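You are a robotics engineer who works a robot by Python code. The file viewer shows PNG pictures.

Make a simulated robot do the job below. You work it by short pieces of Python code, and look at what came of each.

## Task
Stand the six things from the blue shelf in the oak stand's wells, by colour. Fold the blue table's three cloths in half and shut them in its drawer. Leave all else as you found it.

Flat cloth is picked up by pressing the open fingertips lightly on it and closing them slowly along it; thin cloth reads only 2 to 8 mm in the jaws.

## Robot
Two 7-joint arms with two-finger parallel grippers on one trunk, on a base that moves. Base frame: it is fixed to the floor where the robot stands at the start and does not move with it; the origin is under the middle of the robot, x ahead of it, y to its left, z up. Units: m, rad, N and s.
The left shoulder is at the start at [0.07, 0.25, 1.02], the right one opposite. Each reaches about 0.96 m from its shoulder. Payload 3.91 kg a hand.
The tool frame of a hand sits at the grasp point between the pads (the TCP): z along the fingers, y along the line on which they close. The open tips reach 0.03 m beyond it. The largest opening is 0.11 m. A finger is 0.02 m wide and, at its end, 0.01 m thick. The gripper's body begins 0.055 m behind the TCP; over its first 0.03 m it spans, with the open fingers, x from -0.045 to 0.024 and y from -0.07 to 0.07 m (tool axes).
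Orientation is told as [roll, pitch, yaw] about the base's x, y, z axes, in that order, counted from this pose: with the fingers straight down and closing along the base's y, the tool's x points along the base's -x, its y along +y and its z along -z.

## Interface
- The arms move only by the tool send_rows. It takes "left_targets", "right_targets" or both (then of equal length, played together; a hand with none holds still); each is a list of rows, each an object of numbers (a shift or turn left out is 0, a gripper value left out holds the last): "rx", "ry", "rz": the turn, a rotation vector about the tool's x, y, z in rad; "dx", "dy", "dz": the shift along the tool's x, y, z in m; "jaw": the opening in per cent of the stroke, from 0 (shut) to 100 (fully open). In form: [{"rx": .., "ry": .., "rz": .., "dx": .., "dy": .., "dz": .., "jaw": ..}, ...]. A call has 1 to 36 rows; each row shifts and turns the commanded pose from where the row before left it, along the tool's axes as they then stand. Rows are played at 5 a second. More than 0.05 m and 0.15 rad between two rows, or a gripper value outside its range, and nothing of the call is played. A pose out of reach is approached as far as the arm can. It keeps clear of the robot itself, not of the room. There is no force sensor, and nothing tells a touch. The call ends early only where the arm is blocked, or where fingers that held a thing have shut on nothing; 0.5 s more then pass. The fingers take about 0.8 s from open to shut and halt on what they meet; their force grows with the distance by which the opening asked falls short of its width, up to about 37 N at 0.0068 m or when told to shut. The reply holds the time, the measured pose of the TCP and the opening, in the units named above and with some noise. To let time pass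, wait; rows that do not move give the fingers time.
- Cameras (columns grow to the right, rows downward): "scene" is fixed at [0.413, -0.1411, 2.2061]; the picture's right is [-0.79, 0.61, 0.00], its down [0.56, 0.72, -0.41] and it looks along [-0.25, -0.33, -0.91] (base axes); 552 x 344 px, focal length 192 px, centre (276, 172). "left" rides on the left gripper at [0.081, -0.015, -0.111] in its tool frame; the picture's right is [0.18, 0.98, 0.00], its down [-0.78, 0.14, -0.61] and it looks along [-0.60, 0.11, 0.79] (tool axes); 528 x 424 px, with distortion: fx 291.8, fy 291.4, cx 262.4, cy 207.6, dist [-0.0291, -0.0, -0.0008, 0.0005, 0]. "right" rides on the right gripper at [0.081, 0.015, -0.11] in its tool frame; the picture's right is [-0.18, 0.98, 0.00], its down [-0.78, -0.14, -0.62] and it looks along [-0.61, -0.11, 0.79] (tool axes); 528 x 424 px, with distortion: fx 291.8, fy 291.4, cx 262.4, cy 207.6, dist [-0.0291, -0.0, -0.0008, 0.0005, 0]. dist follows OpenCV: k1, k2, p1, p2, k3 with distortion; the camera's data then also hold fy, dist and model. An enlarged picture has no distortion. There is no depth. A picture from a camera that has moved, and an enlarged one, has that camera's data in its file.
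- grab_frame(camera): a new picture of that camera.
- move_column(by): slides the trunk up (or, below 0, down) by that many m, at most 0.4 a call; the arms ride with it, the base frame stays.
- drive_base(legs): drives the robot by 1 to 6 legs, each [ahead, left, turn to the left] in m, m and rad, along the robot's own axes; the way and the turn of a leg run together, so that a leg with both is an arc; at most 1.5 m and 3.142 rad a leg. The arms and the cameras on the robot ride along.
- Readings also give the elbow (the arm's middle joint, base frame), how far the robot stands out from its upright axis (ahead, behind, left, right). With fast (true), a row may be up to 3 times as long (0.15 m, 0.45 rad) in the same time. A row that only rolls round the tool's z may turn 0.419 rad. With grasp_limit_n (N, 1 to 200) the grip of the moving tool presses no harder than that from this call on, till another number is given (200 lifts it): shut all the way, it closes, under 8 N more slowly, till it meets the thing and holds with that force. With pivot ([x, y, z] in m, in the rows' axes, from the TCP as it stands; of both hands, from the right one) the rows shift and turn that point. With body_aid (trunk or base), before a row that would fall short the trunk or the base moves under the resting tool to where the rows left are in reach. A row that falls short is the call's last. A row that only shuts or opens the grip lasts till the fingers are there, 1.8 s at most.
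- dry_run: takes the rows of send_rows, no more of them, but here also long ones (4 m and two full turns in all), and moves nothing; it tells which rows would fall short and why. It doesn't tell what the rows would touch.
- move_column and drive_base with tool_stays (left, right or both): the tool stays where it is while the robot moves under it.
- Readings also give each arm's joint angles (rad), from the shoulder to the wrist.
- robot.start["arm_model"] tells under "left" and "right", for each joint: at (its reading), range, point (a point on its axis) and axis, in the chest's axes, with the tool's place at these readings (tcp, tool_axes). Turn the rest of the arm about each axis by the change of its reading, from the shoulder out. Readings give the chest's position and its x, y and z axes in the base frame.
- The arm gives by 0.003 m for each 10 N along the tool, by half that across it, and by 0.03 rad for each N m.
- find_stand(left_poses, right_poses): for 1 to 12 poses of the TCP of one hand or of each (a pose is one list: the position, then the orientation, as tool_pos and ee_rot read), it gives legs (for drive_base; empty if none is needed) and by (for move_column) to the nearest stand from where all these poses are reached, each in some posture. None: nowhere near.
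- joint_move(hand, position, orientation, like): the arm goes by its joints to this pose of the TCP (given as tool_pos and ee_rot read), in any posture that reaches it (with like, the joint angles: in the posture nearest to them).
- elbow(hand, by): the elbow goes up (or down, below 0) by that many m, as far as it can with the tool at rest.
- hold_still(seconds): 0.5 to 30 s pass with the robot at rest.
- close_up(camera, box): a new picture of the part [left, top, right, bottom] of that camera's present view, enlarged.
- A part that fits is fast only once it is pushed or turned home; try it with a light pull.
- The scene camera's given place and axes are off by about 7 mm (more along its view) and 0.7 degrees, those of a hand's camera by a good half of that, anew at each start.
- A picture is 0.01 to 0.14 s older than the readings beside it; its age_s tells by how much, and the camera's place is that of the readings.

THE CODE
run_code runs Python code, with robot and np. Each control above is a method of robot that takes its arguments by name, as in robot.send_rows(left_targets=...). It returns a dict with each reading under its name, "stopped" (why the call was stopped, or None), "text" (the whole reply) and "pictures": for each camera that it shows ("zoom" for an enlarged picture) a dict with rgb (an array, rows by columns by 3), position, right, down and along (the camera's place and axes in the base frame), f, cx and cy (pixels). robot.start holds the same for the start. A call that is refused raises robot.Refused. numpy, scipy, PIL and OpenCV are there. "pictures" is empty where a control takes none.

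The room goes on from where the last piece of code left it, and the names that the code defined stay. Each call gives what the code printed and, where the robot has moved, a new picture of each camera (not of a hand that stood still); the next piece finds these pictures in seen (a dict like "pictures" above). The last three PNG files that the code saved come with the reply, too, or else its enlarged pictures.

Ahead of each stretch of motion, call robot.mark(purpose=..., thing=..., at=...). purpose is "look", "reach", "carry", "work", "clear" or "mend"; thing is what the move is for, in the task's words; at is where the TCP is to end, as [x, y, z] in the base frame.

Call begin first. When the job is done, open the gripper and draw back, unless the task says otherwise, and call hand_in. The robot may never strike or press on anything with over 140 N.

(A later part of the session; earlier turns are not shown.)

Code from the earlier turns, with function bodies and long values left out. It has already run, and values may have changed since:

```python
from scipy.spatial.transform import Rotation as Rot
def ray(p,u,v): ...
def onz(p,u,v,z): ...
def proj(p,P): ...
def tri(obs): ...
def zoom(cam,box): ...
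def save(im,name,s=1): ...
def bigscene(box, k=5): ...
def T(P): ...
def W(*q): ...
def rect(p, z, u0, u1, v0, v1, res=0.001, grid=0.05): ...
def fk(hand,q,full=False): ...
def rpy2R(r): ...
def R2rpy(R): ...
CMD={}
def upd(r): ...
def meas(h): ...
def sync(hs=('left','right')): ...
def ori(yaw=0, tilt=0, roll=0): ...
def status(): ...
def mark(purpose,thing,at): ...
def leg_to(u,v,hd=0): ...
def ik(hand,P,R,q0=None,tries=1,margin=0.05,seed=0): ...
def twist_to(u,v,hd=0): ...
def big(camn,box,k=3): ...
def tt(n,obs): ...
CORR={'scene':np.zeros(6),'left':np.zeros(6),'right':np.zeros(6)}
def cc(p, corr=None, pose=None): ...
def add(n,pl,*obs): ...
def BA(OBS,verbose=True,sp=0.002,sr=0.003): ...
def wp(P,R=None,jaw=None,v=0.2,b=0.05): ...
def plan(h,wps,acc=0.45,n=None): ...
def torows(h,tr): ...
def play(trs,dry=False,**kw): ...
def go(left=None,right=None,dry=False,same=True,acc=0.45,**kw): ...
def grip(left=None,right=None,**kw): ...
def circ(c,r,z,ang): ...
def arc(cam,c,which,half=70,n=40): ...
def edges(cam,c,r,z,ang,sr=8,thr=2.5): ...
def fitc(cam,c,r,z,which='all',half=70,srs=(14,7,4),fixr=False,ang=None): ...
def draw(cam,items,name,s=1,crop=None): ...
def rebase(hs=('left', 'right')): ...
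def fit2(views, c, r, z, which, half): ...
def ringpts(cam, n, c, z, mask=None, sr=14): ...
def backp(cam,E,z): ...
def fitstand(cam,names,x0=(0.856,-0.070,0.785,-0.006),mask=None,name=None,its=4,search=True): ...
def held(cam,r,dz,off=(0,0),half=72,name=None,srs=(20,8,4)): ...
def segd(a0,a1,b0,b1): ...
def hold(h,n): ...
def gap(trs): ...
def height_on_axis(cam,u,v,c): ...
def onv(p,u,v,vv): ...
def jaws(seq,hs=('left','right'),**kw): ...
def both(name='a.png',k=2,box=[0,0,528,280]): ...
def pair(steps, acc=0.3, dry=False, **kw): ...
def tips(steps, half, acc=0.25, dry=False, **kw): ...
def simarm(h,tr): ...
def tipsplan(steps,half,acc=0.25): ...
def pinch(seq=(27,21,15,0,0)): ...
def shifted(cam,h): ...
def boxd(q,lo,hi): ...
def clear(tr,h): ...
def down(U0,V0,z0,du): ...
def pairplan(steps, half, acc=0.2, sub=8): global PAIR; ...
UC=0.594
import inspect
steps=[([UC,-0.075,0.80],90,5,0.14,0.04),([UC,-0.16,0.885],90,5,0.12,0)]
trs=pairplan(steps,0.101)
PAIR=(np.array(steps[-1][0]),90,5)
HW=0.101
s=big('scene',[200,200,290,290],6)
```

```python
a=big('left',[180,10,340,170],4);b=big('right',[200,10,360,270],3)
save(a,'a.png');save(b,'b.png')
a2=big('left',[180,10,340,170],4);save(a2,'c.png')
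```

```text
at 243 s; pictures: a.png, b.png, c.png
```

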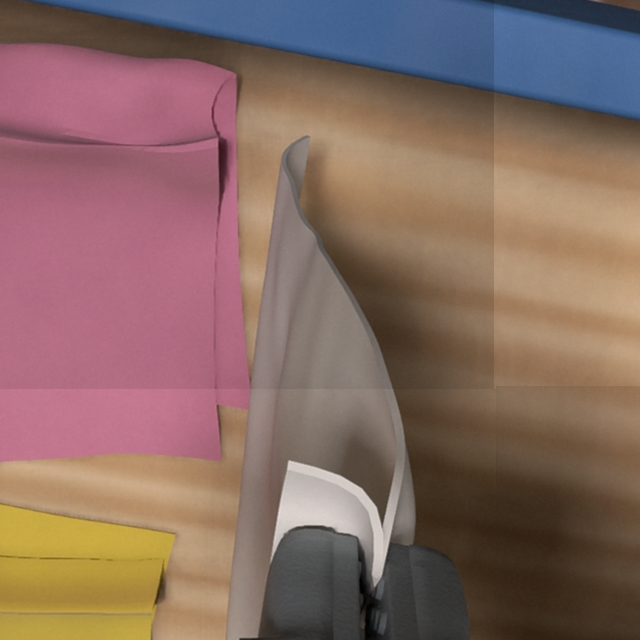

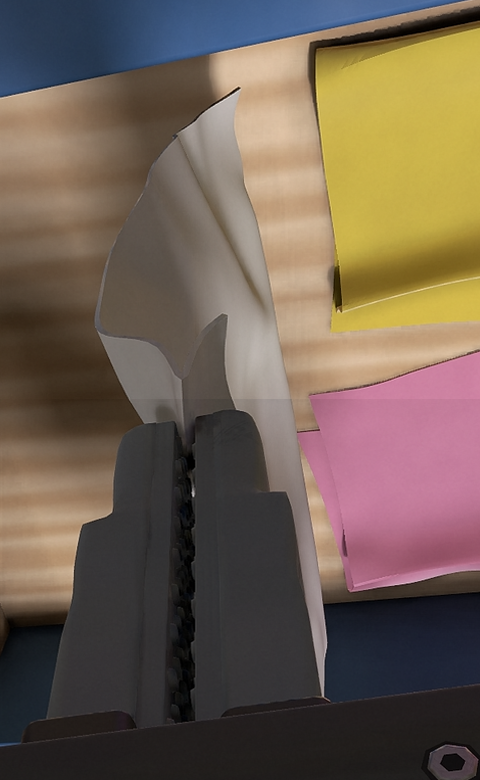

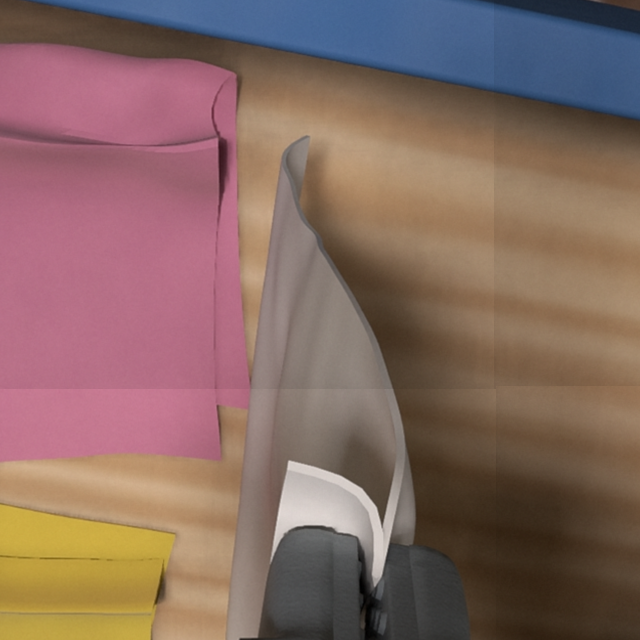

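```python
A=shifted(a,'left');B=shifted(b,'right')
for z in(0.64,0.655,0.67):
    print(z,'near corner',T(onz(A,308,136,z)),'curl',T(onz(A,282,160,z)),'mid bottom',T(onz(A,232,600,z)),'| far corner',T(onz(B,239,88,z)),'bottom',T(onz(B,272,300,z)),T(onz(B,326,660,z)))
print('pink',T(onz(A,236,75,0.645)),T(onz(A,249,408,0.64)),'yellow',T(onz(A,175,535,0.64)),T(onz(B,316,46,0.645)))
print('near side edge', [T(onz(A,400,440,z)) for z in (0.8,0.83,0.86)])
print('far side edge', [T(onz(B,97,325,z)) for z in (0.8,0.83,0.86)])
s=big('scene',[215,235,275,270],6);save(s,'b.png',3)
```

```text
0.64 near corner [ 0.4754 -0.1504  0.64  ] curl [ 0.4827 -0.157   0.64  ] mid bottom [ 0.6297 -0.1543  0.64  ] | far corner [ 0.7146 -0.16    0.64  ] bottom [ 0.6306 -0.1614  0.64  ] [ 0.4074 -0.1639  0.64  ]
0.655 near corner [ 0.4731 -0.1519  0.655 ] curl [ 0.4801 -0.1583  0.655 ] mid bottom [ 0.6214 -0.1557  0.655 ] | far corner [ 0.7171 -0.161   0.655 ] bottom [ 0.6364 -0.1624  0.655 ] [ 0.422  -0.1649  0.655 ]
0.67 near corner [ 0.4708 -0.1535  0.67  ] curl [ 0.4776 -0.1595  0.67  ] mid bottom [ 0.6131 -0.1571  0.67  ] | far corner [ 0.7196 -0.1621  0.67  ] bottom [ 0.6423 -0.1634  0.67  ] [ 0.4367 -0.1658  0.67  ]
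pink [ 0.4629 -0.1731  0.645 ] [ 0.5573 -0.1572  0.64  ] yellow [ 0.6062 -0.1774  0.64  ] [ 0.7237 -0.1901  0.645 ]
near side edge [array([ 0.501 , -0.1402,  0.8   ]), array([ 0.4897, -0.1468,  0.83  ]), array([ 0.4784, -0.1535,  0.86  ])]
far side edge [array([ 0.6936, -0.1256,  0.8   ]), array([ 0.7052, -0.134 ,  0.83  ]), array([ 0.7168, -0.1424,  0.86  ])]
at 243 s; pictures: b.png
```

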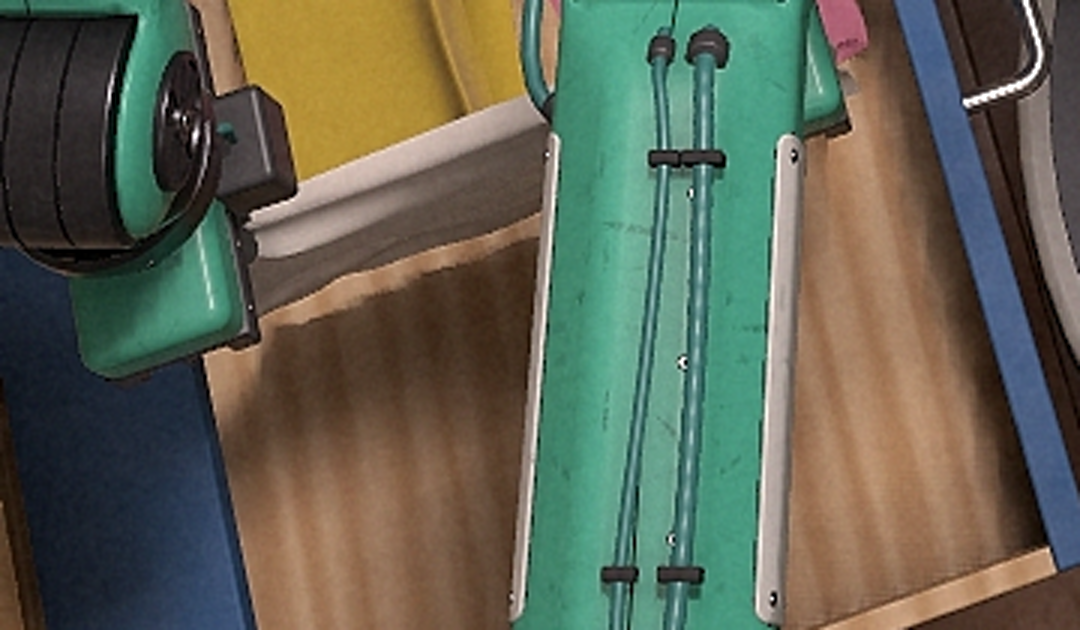

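```python
s=big('scene',[252,232,272,248],6);save(s,'b.png',8)
b=big('right',[270,150,370,260],6);save(b,'a.png')
print(CORR.keys())
```

```text
dict_keys(['scene', 'left', 'right'])
at 243 s; pictures: b.png, a.png
```

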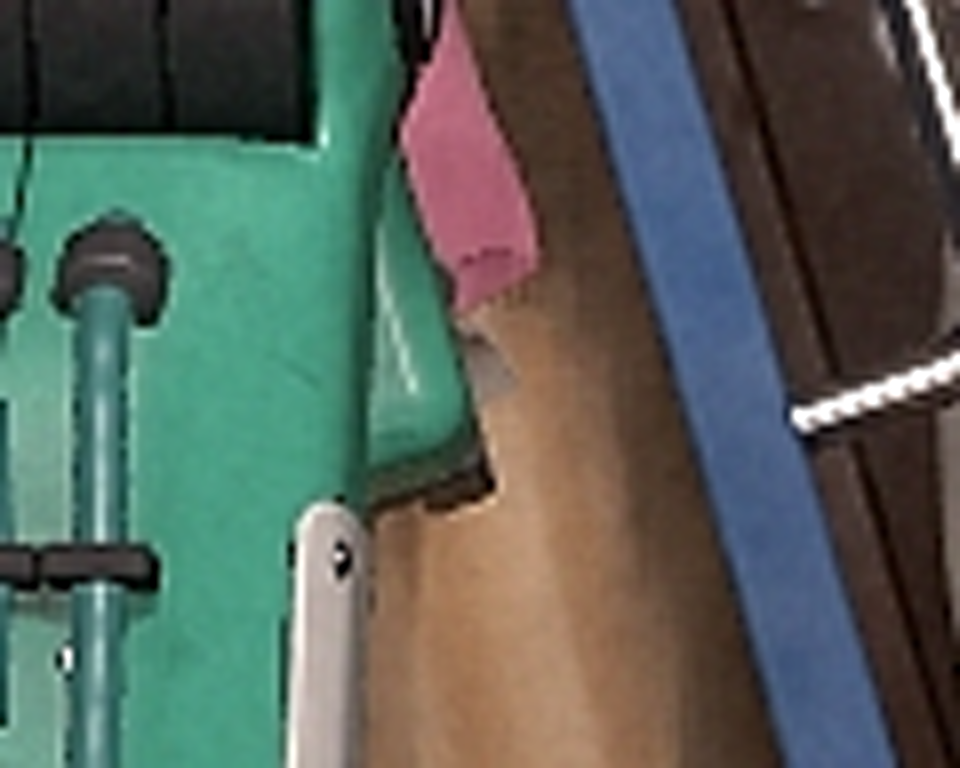

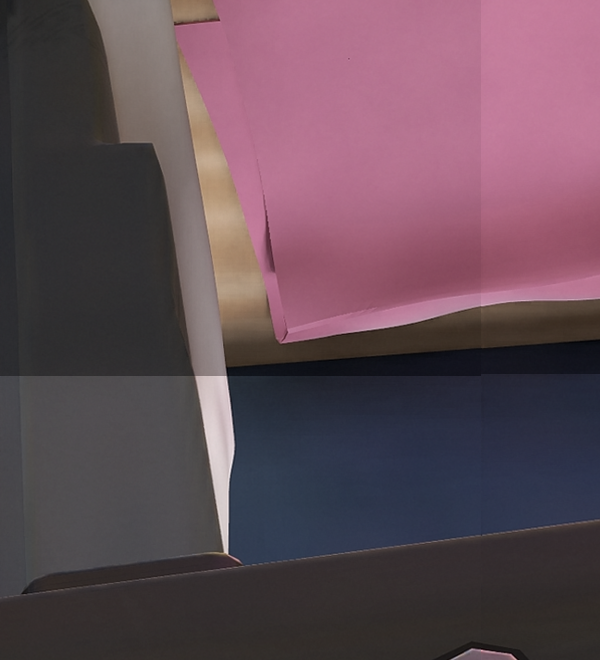

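```python
steps=[([UC,-0.163,0.870],90,5,0.08,0.006),([UC,-0.113,0.851],90,5,0.10,0.015),([UC,-0.075,0.818],90,5,0.10,0)]
trs=pairplan(steps,HW)
mark('work','white cloth',[0.5,-0.075,0.85])
r=play(trs);PAIR=(np.array(steps[-1][0]),90,5)
status()
a,b=both('a.png',2,[0,0,528,280])
s=big('scene',[210,225,280,280],6);save(s,'b.png',2)
```

```text
left P [ 0.4988 -0.0776  0.8519] rpy [ 5.1  0.1 -0.2] w 0.002 elb [0.579 0.258 1.119] q [ 1.32  0.27 -1.86  2.05  1.21 -1.47  1.85] err [0.0019 0.0001 0.    ]
right P [ 0.6923 -0.0772  0.8469] rpy [ -5.1  -0.2 179.9] w 0.0022 elb [ 0.582 -0.43   1.155] q [ 1.41  0.3  -1.84  1.58  1.43 -1.17 -1.83] err [ 0.0012  0.0004 -0.001 ]
base [ 0.1299 -0.0768] -0.0049 chest z 1.2214 t 244.5 stopped None
at 245 s; pictures: scene, right, left, a.png, b.png
```

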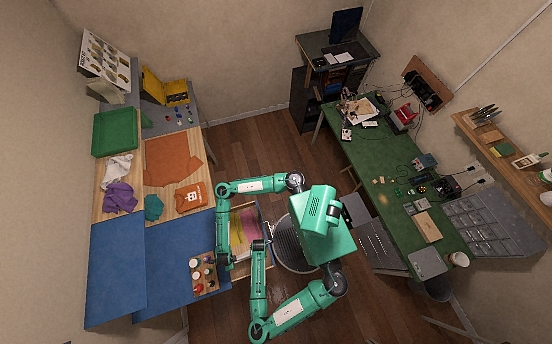

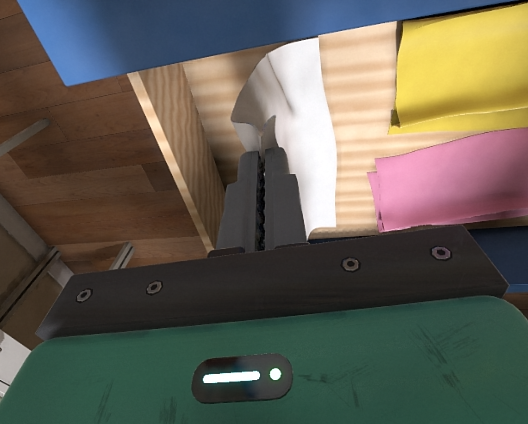

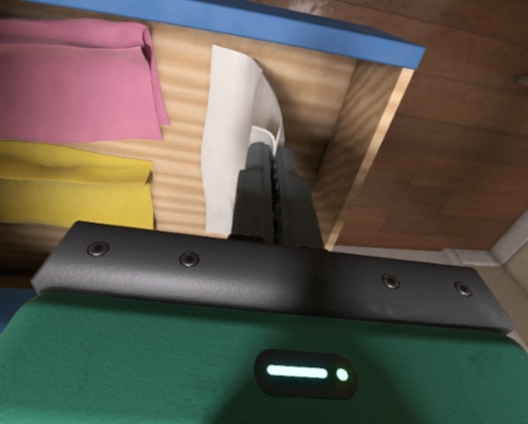

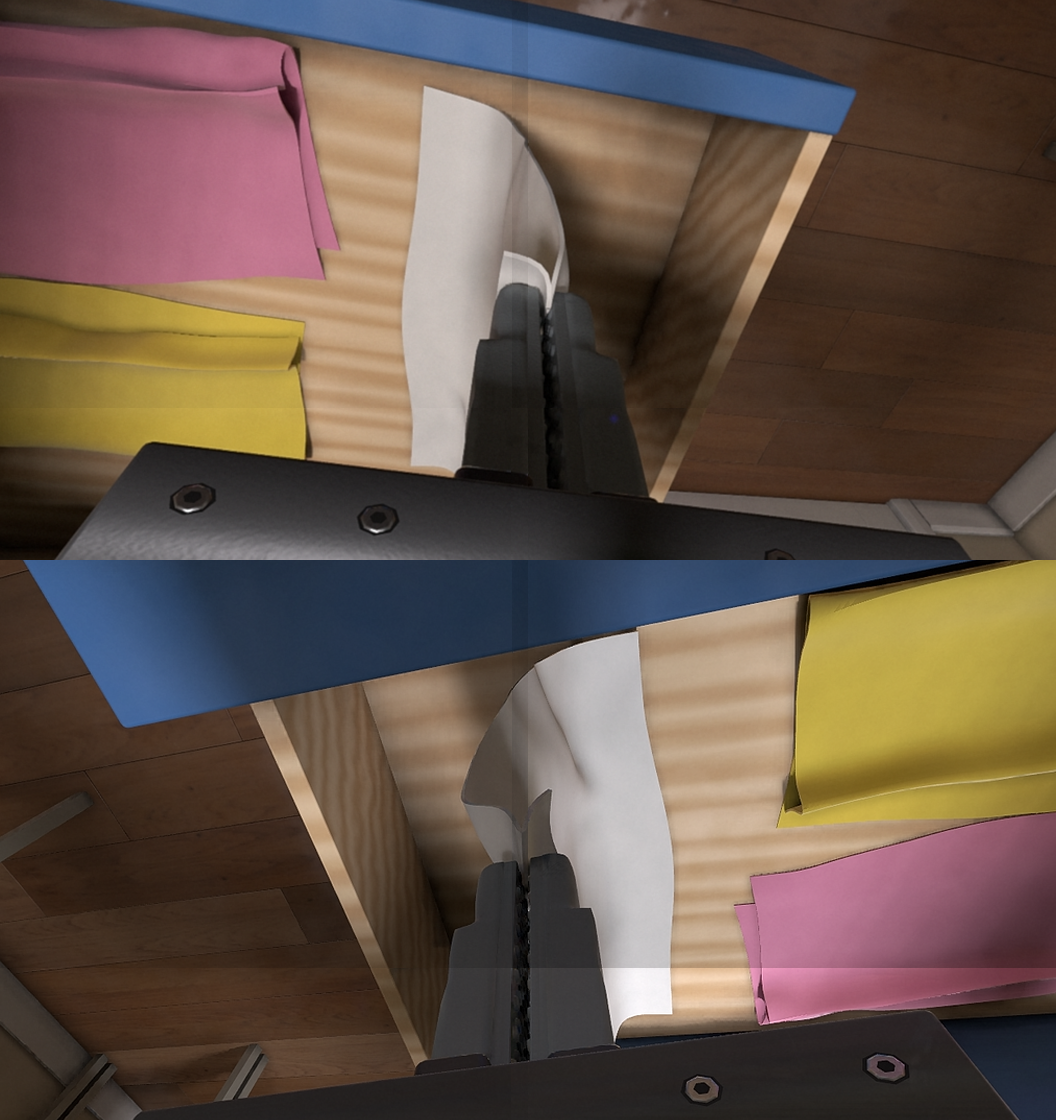

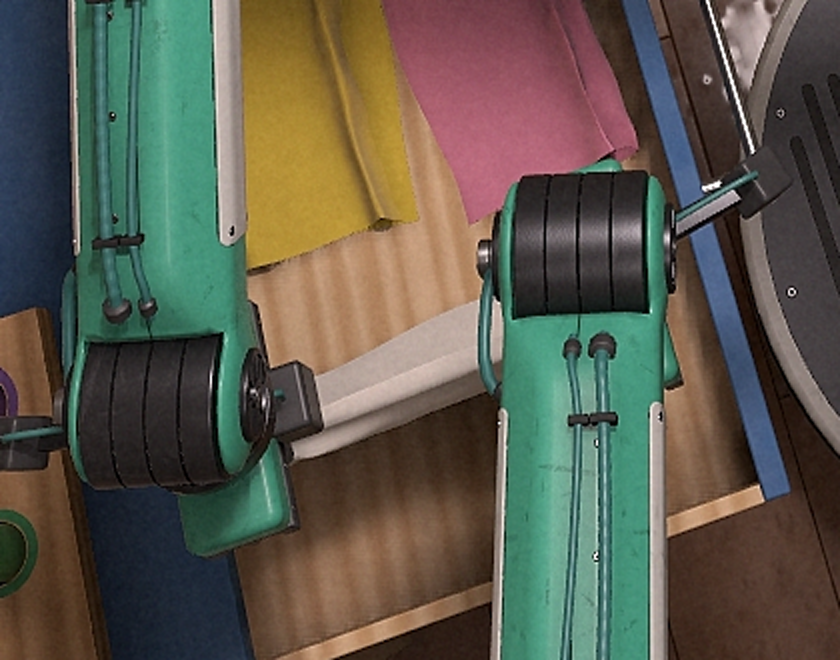

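```python
A=shifted(a,'left');B=shifted(b,'right')
print('left',[T(onz(A,u,v,0.639)) for u,v in((424,87),(417,200),(402,320),(411,400),(412,464))])
print('right',[T(onz(B,u,v-560,0.639)) for u,v in((637,632),(645,720),(664,800),(674,880),(671,1013))])
```

```text
left [array([ 0.472 , -0.1145,  0.639 ]), array([ 0.5256, -0.1148,  0.639 ]), array([ 0.5989, -0.1197,  0.639 ]), array([ 0.659 , -0.1114,  0.639 ]), array([ 0.7177, -0.1078,  0.639 ])]
right [array([ 0.7226, -0.1152,  0.639 ]), array([ 0.6826, -0.1163,  0.639 ]), array([ 0.6385, -0.1238,  0.639 ]), array([ 0.5867, -0.1275,  0.639 ]), array([ 0.4756, -0.1217,  0.639 ])]
at 245 s; pictures: none, as the robot has not moved
```

```python
steps=[([UC,-0.010,0.745],90,5,0.10,0)]
trs=pairplan(steps,HW)
mark('work','white cloth',[0.5,-0.012,0.778])
r=play(trs);PAIR=(np.array(steps[-1][0]),90,5)
status()
a,b=both('a.png',2,[0,0,528,280])
s=big('scene',[210,225,280,280],6);save(s,'b.png',2)
```

```text
left P [ 0.4988 -0.0113  0.7796] rpy [ 5.1  0.  -0.2] w 0.002 elb [0.553 0.316 1.094] q [ 1.24  0.42 -1.98  2.05  1.04 -1.35  1.78] err [0.0019 0.0013 0.0007]
right P [ 0.6918 -0.0119  0.7747] rpy [ -5.2  -0.1 180. ] w 0.0022 elb [ 0.583 -0.355  1.108] q [ 1.3   0.11 -1.88  1.35  1.39 -1.1  -1.83] err [ 0.0007  0.0007 -0.0002]
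base [ 0.1299 -0.0768] -0.0049 chest z 1.2211 t 247.2 stopped None
at 247 s; pictures: scene, right, left, a.png, b.png
```

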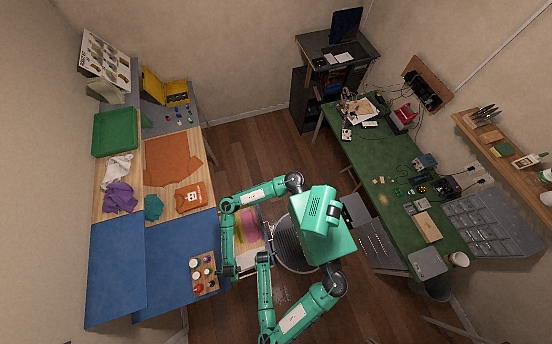

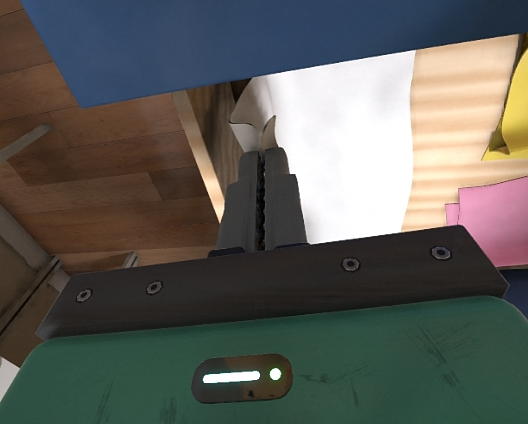

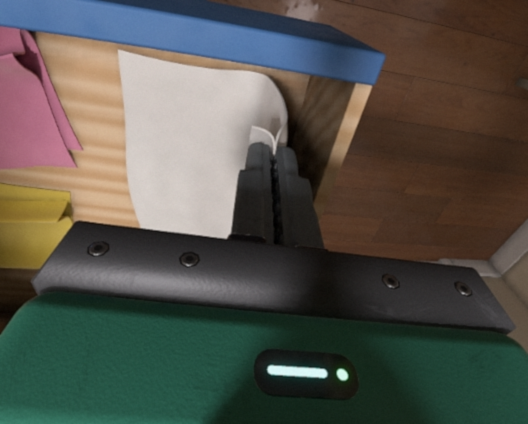

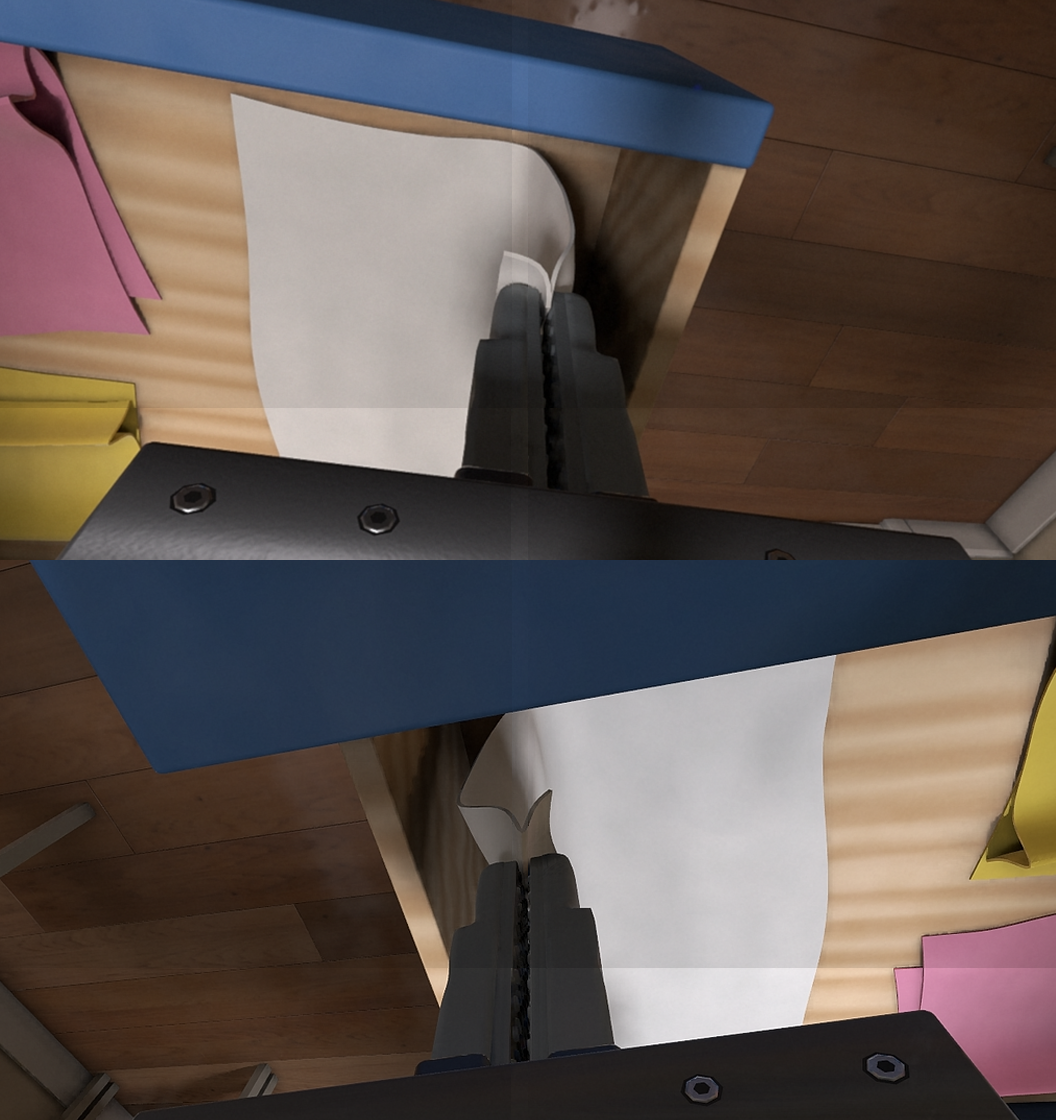

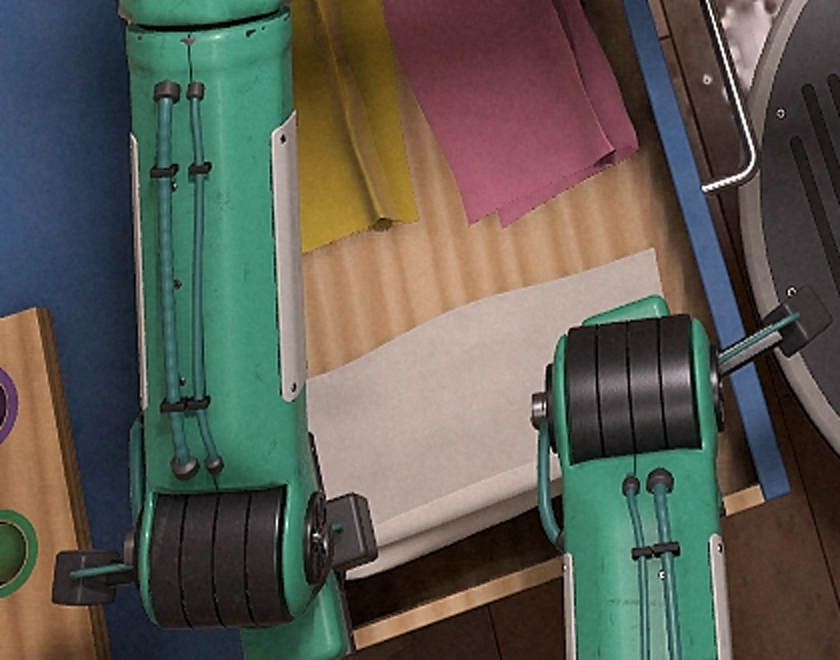

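```python
A=shifted(a,'left');B=shifted(b,'right')
eL=[T(onz(A,u,v,0.639)) for u,v in((231,95),(244,200),(251,350),(278,455))]
eR=[T(onz(B,u,v-560,0.639)) for u,v in((835,656),(823,770),(828,900),(804,1020))]
print(eL,eR)
print('side',[T(onz(A,u,v,0.639)) for u,v in((330,118),(430,137),(500,142))])
e=(eL[0][1]+eR[0][1])/2;print(e)
if abs(e+0.115)<0.005:
    steps=[([UC,-0.05,0.722],90,3,0.09,0.02),([UC,e+0.027,0.682],90,0,0.07,0)]
    trs=pairplan(steps,HW)
    mark('work','white cloth',[0.5,e+0.027,0.715])
    r=play(trs);PAIR=(np.array(steps[-1][0]),90,0)
    status()
    a,b=both('a.png',2,[0,0,528,280])
    s=big('scene',[210,225,280,280],6);save(s,'b.png',2)
```

```text
[array([ 0.4729, -0.1134,  0.639 ]), array([ 0.5106, -0.1134,  0.639 ]), array([ 0.582 , -0.1186,  0.639 ]), array([ 0.6488, -0.1122,  0.639 ])] [array([ 0.7154, -0.1155,  0.639 ]), array([ 0.6735, -0.1163,  0.639 ]), array([ 0.6101, -0.1259,  0.639 ]), array([ 0.532 , -0.1231,  0.639 ])]
side [array([ 0.4753, -0.0792,  0.639 ]), array([ 0.4765, -0.0423,  0.639 ]), array([ 0.4743, -0.0153,  0.639 ])]
-0.11441311132011812
left P [ 0.4989 -0.0861  0.7164] rpy [-0.1 -0.2  0.2] w 0.002 elb [0.549 0.256 1.041] q [ 1.11  0.26 -1.98  1.83  0.96 -1.23  1.78] err [0.002  0.0013 0.0004]
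right P [ 0.692  -0.0864  0.7111] rpy [ -0.2  -0.2 179.9] w 0.0022 elb [ 0.571 -0.389  1.083] q [ 1.23  0.2  -1.94  1.33  1.32 -1.08 -1.88] err [ 0.0009  0.001  -0.0009]
base [ 0.13   -0.0768] -0.0049 chest z 1.2217 t 249.3 stopped None
at 249 s; pictures: scene, right, left, a.png, b.png
```

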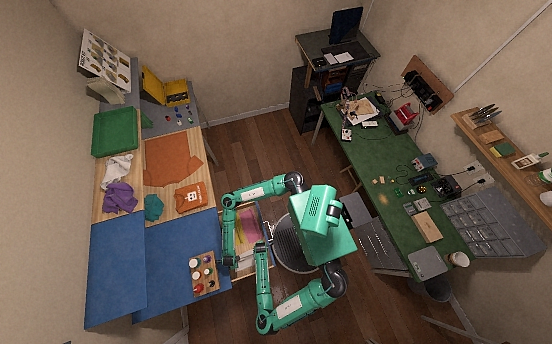

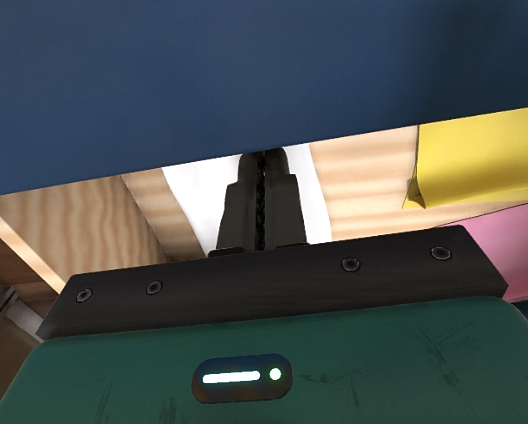

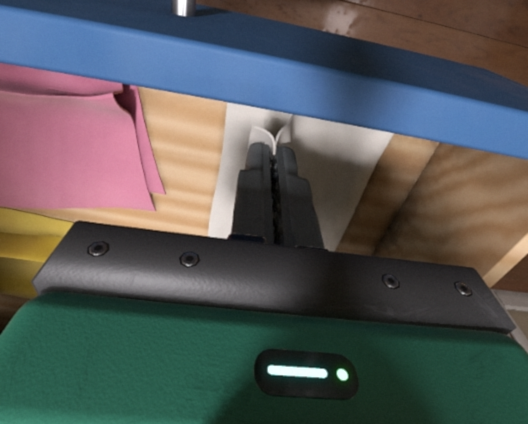

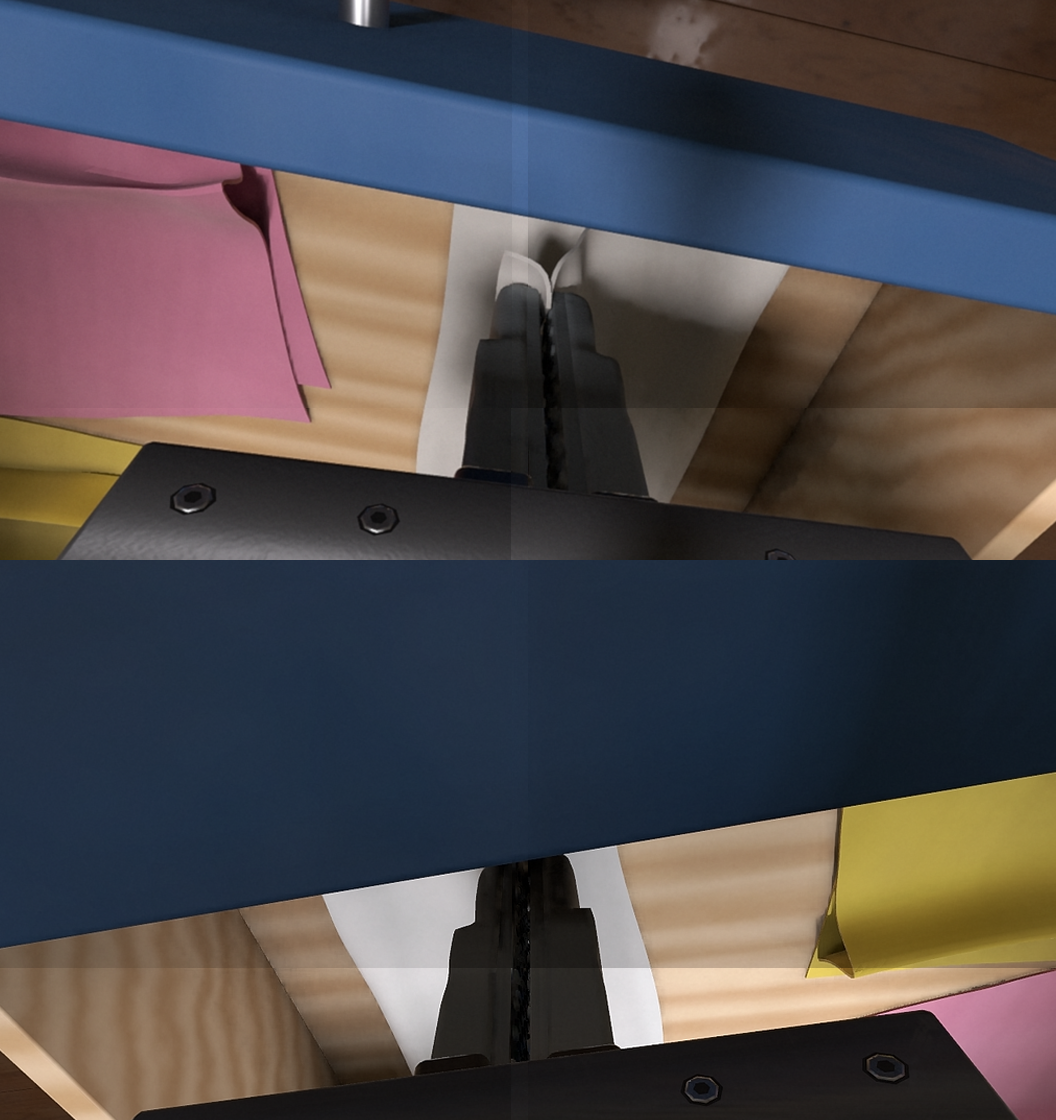

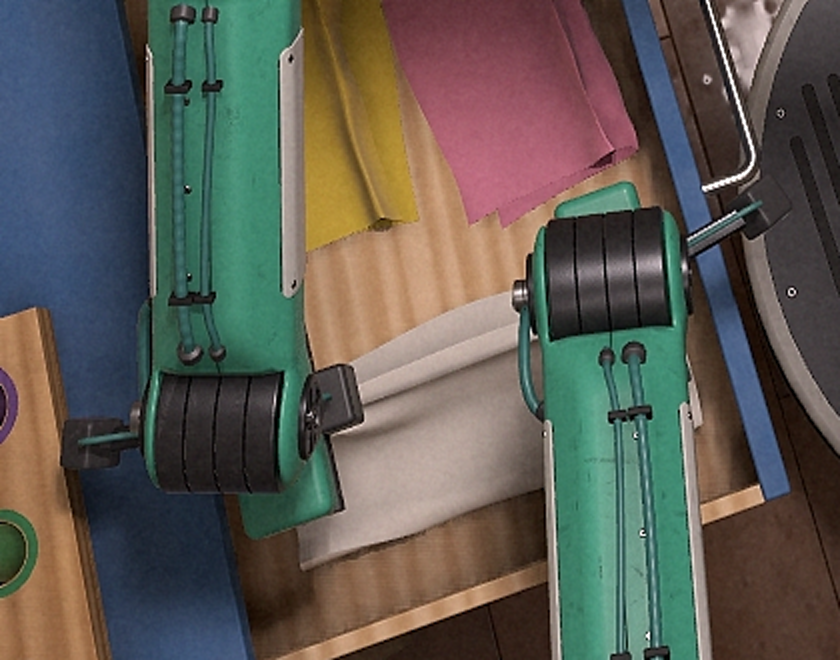

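```python
A=shifted(a,'left');B=shifted(b,'right')
print('fold',[T(onz(A,u,v,0.645)) for u,v in((790,268),(730,370),(672,498))],[T(onz(B,u,v-560,0.645)) for u,v in((323,895),(375,990),(414,1068))])
print('edge',[T(onz(A,u,v,0.639)) for u,v in((453,206),(440,320),(417,470))],[T(onz(B,u,v-560,0.639)) for u,v in((617,848),(642,940),(663,1040))])
print('flap corner',[T(onz(A,504,251,z)) for z in(0.665,0.675,0.685)])
z=big('left',[220,90,320,170],6);save(z,'a.png')
```

```text
fold [array([ 0.4799, -0.0054,  0.645 ]), array([ 0.5205, -0.0091,  0.645 ]), array([ 0.588, -0.008,  0.645])] [array([ 0.6876, -0.0111,  0.645 ]), array([ 0.6427, -0.0137,  0.645 ]), array([ 0.5959, -0.0147,  0.645 ])]
edge [array([ 0.4812, -0.1144,  0.639 ]), array([ 0.5218, -0.115 ,  0.639 ]), array([ 0.5964, -0.1185,  0.639 ])] [array([ 0.6831, -0.1138,  0.639 ]), array([ 0.6429, -0.1196,  0.639 ]), array([ 0.5868, -0.125 ,  0.639 ])]
flap corner [array([ 0.482 , -0.0975,  0.665 ]), array([ 0.4779, -0.0979,  0.675 ]), array([ 0.4738, -0.0982,  0.685 ])]
at 249 s; pictures: a.png
```

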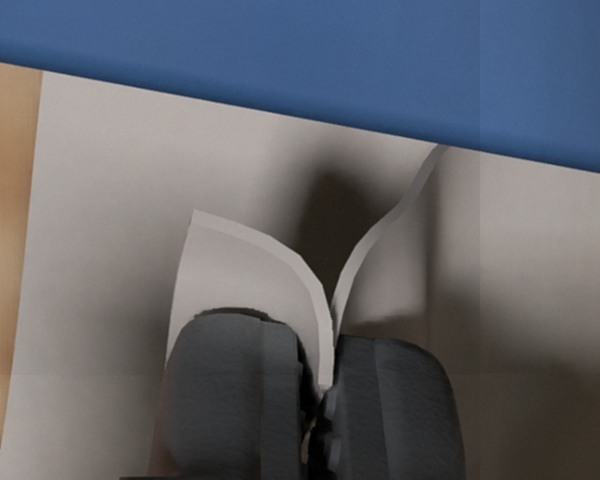

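```python
mark('clear','white cloth',[0.5,-0.087,0.83])
grip(50,50)
PL=CMD['left'][0];PR=CMD['right'][0]
r=go([wp(PL+[0,0,0.11],None,None,0.15,0)],[wp(PR+[0,0,0.11],None,None,0.15,0)])
status()
a,b=both('a.png',2,[0,0,528,280])
s=big('scene',[210,225,280,280],6);save(s,'b.png',2)
```

```text
left P [ 0.498  -0.0866  0.8262] rpy [0.  0.3 0.2] w 0.0554 elb [0.57  0.268 1.097] q [ 1.26  0.29 -1.86  2.03  1.13 -1.38  1.83] err [0.0011 0.0008 0.0002]
right P [ 0.6921 -0.087   0.8218] rpy [  0.    0.2 179.7] w 0.0546 elb [ 0.585 -0.415  1.151] q [ 1.4   0.26 -1.89  1.54  1.4  -1.2  -1.81] err [ 0.001   0.0004 -0.0002]
base [ 0.1299 -0.0768] -0.0049 chest z 1.2225 t 251.7 stopped None
at 252 s; pictures: scene, right, left, a.png, b.png
```

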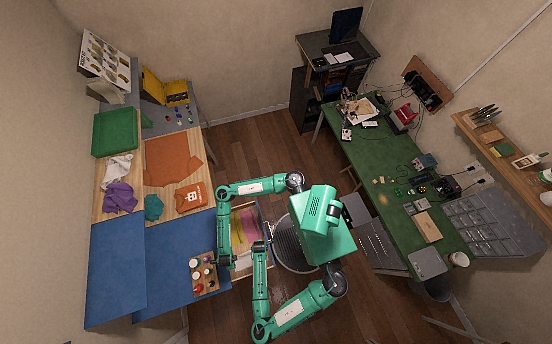

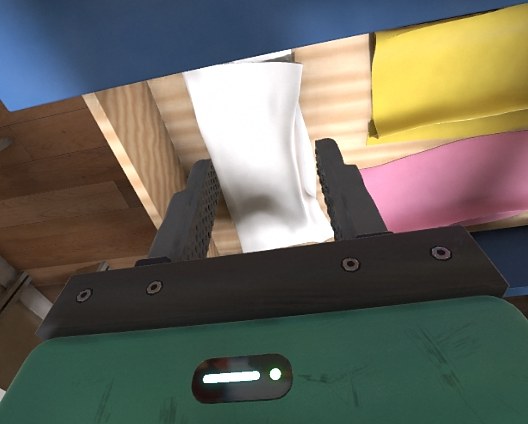

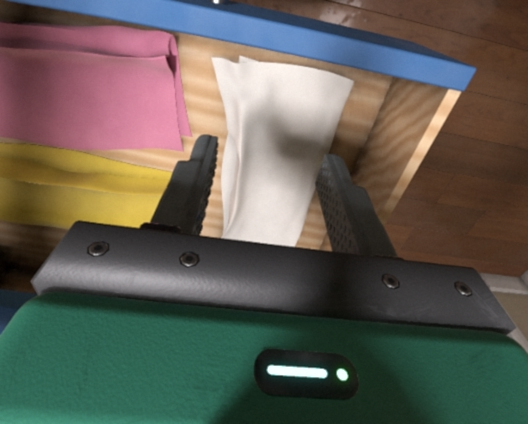

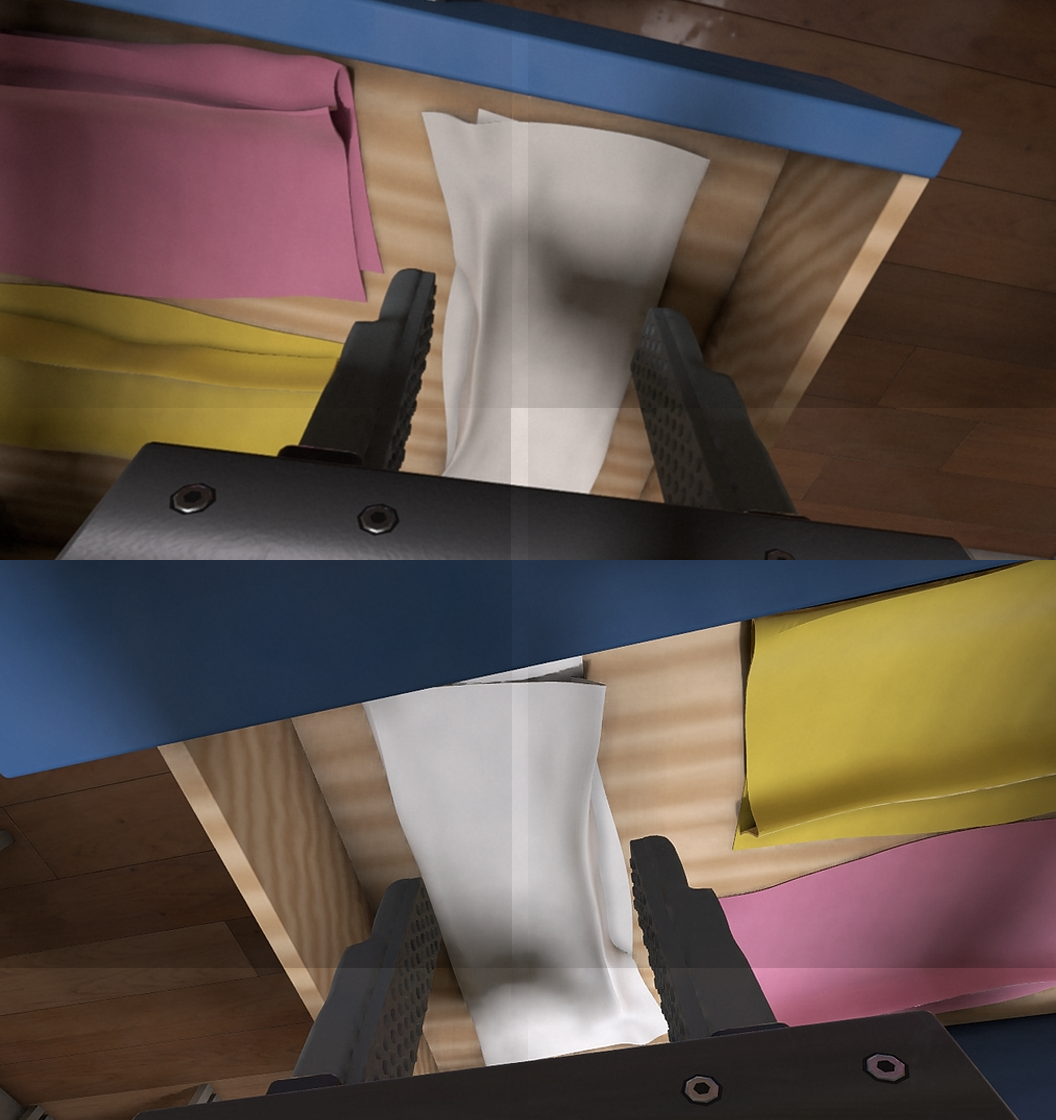

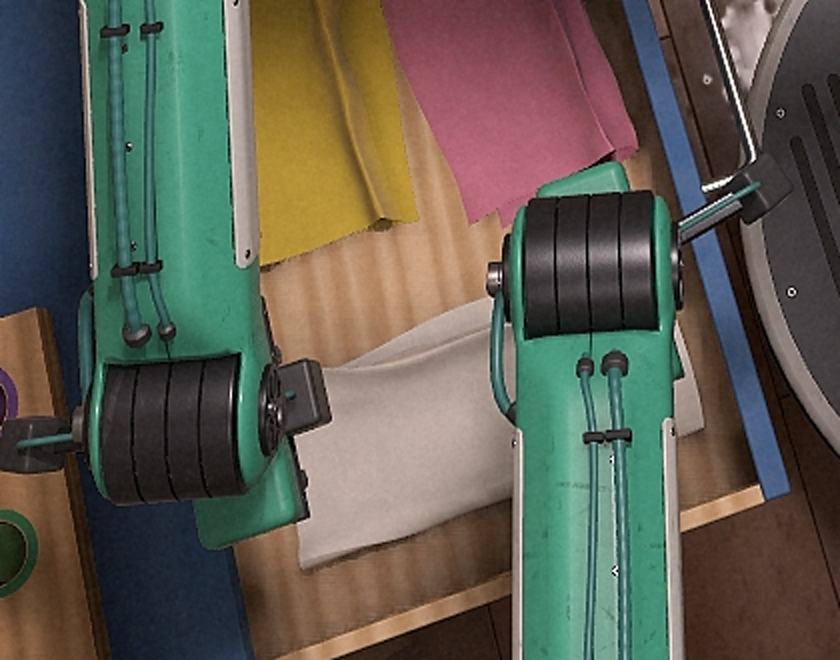

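```python
A=shifted(a,'left');B=shifted(b,'right')
print('white near top',T(onz(A,423,112,0.641)),'bottom',T(onz(A,479,108,0.639)),'fold',T(onz(A,710,160,0.643)))
print('white far top',T(onz(B,605,125,0.643)),'bottom',T(onz(B,582,97,0.639)),'fold',T(onz(B,363,143,0.643)))
a=big('left',[0,0,400,260],3);b=big('right',[150,0,528,260],3)
save(np.hstack([rect(shifted(a,'left'),0.641,0.44,0.76,-0.45,0.04,0.0005,0.05)]),'a.png')
save(np.hstack([rect(shifted(b,'right'),0.641,0.44,0.76,-0.45,0.04,0.0005,0.05)]),'b.png')
s=big('scene',[205,190,285,290],6);save(rect(cc(s),0.641,0.40,0.76,-0.47,0.06,0.0005,0.05),'c.png')
```

```text
white near top [ 0.4767 -0.1388  0.641 ] bottom [ 0.471  -0.1143  0.639 ] fold [ 0.4732 -0.0047  0.643 ]
white far top [ 0.7097 -0.1246  0.643 ] bottom [ 0.7222 -0.1161  0.639 ] fold [ 0.7238 -0.0143  0.643 ]
at 252 s; pictures: a.png, b.png, c.png
```

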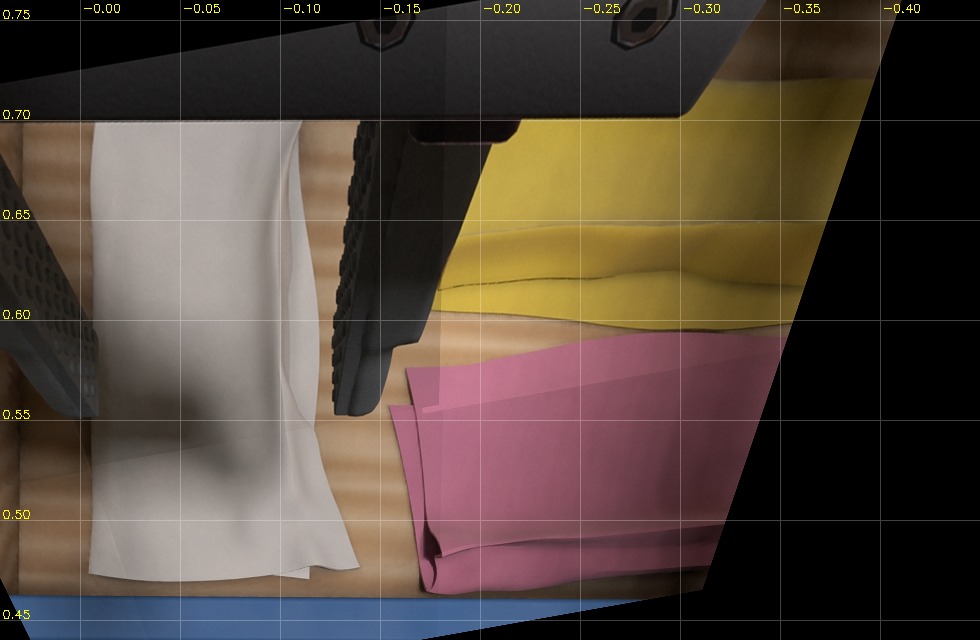

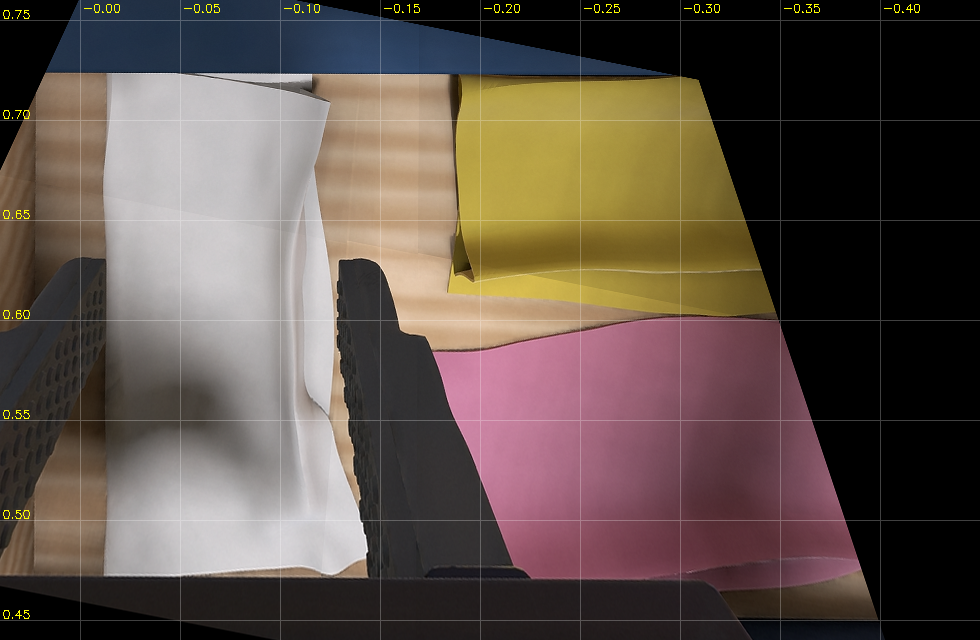

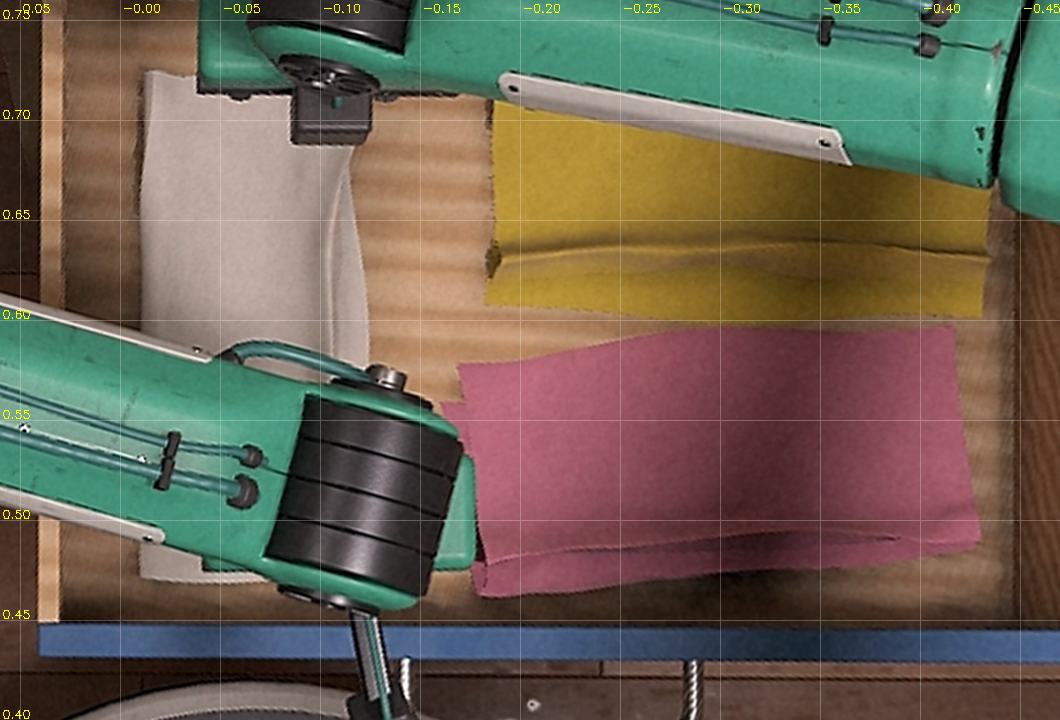

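```python
Rz90=Rot.from_euler('z',90,degrees=True).as_matrix()
Rt=Rz90@ori(-90,15);print(Rt[:,2])
def tcp_for(u,v,z): 
    p=np.array([u,v,0])-0.03*Rt[:,2];p[2]=z;return p
P1=tcp_for(0.495,-0.040,0.72);P2=tcp_for(0.495,-0.040,0.6785)
w=[wp(P1,Rt,0,0.14,0.02),wp(P2,Rt,0,0.05,0)]
go(w,dry=True)
mark('mend','white cloth',P2)
r=go(w);status()
for k in range(4):
    P,R_=CMD['left'];r=play({'left':[(P+[0,0,-0.0015],R_,0.0)]})
    m=meas('left');print(CMD['left'][0][2],m[0][2],m[0][2]-CMD['left'][0][2])
    if m[0][2]-CMD['left'][0][2]>0.0009 or CMD['left'][0][2]<0.6745: break
a,b=both('a.png',2,[0,0,528,280])
```

```text
[ 0.      0.2588 -0.9659]
10 rows; dry: every row is in reach
left P [ 0.4957 -0.0471  0.6787] rpy [15.1  0.3 -0.2] w 0.0 elb [0.551 0.228 1.033] q [ 1.1   0.19 -2.07  1.72  1.02 -1.38  1.78] err [0.0007 0.0006 0.0002]
right P [ 0.6921 -0.0869  0.8218] rpy [  0.    0.2 179.7] w 0.0546 elb [ 0.585 -0.415  1.15 ] q [ 1.4   0.26 -1.89  1.54  1.4  -1.2  -1.81] err [ 0.001   0.0005 -0.0002]
base [ 0.1299 -0.0768] -0.0049 chest z 1.2214 t 254.0 stopped None
0.677 0.6769 -0.00010000000000010001
0.6755000000000001 0.676 0.0004999999999999449
0.6740000000000002 0.6749 0.0008999999999999009
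at 255 s; pictures: scene, left, a.png
```

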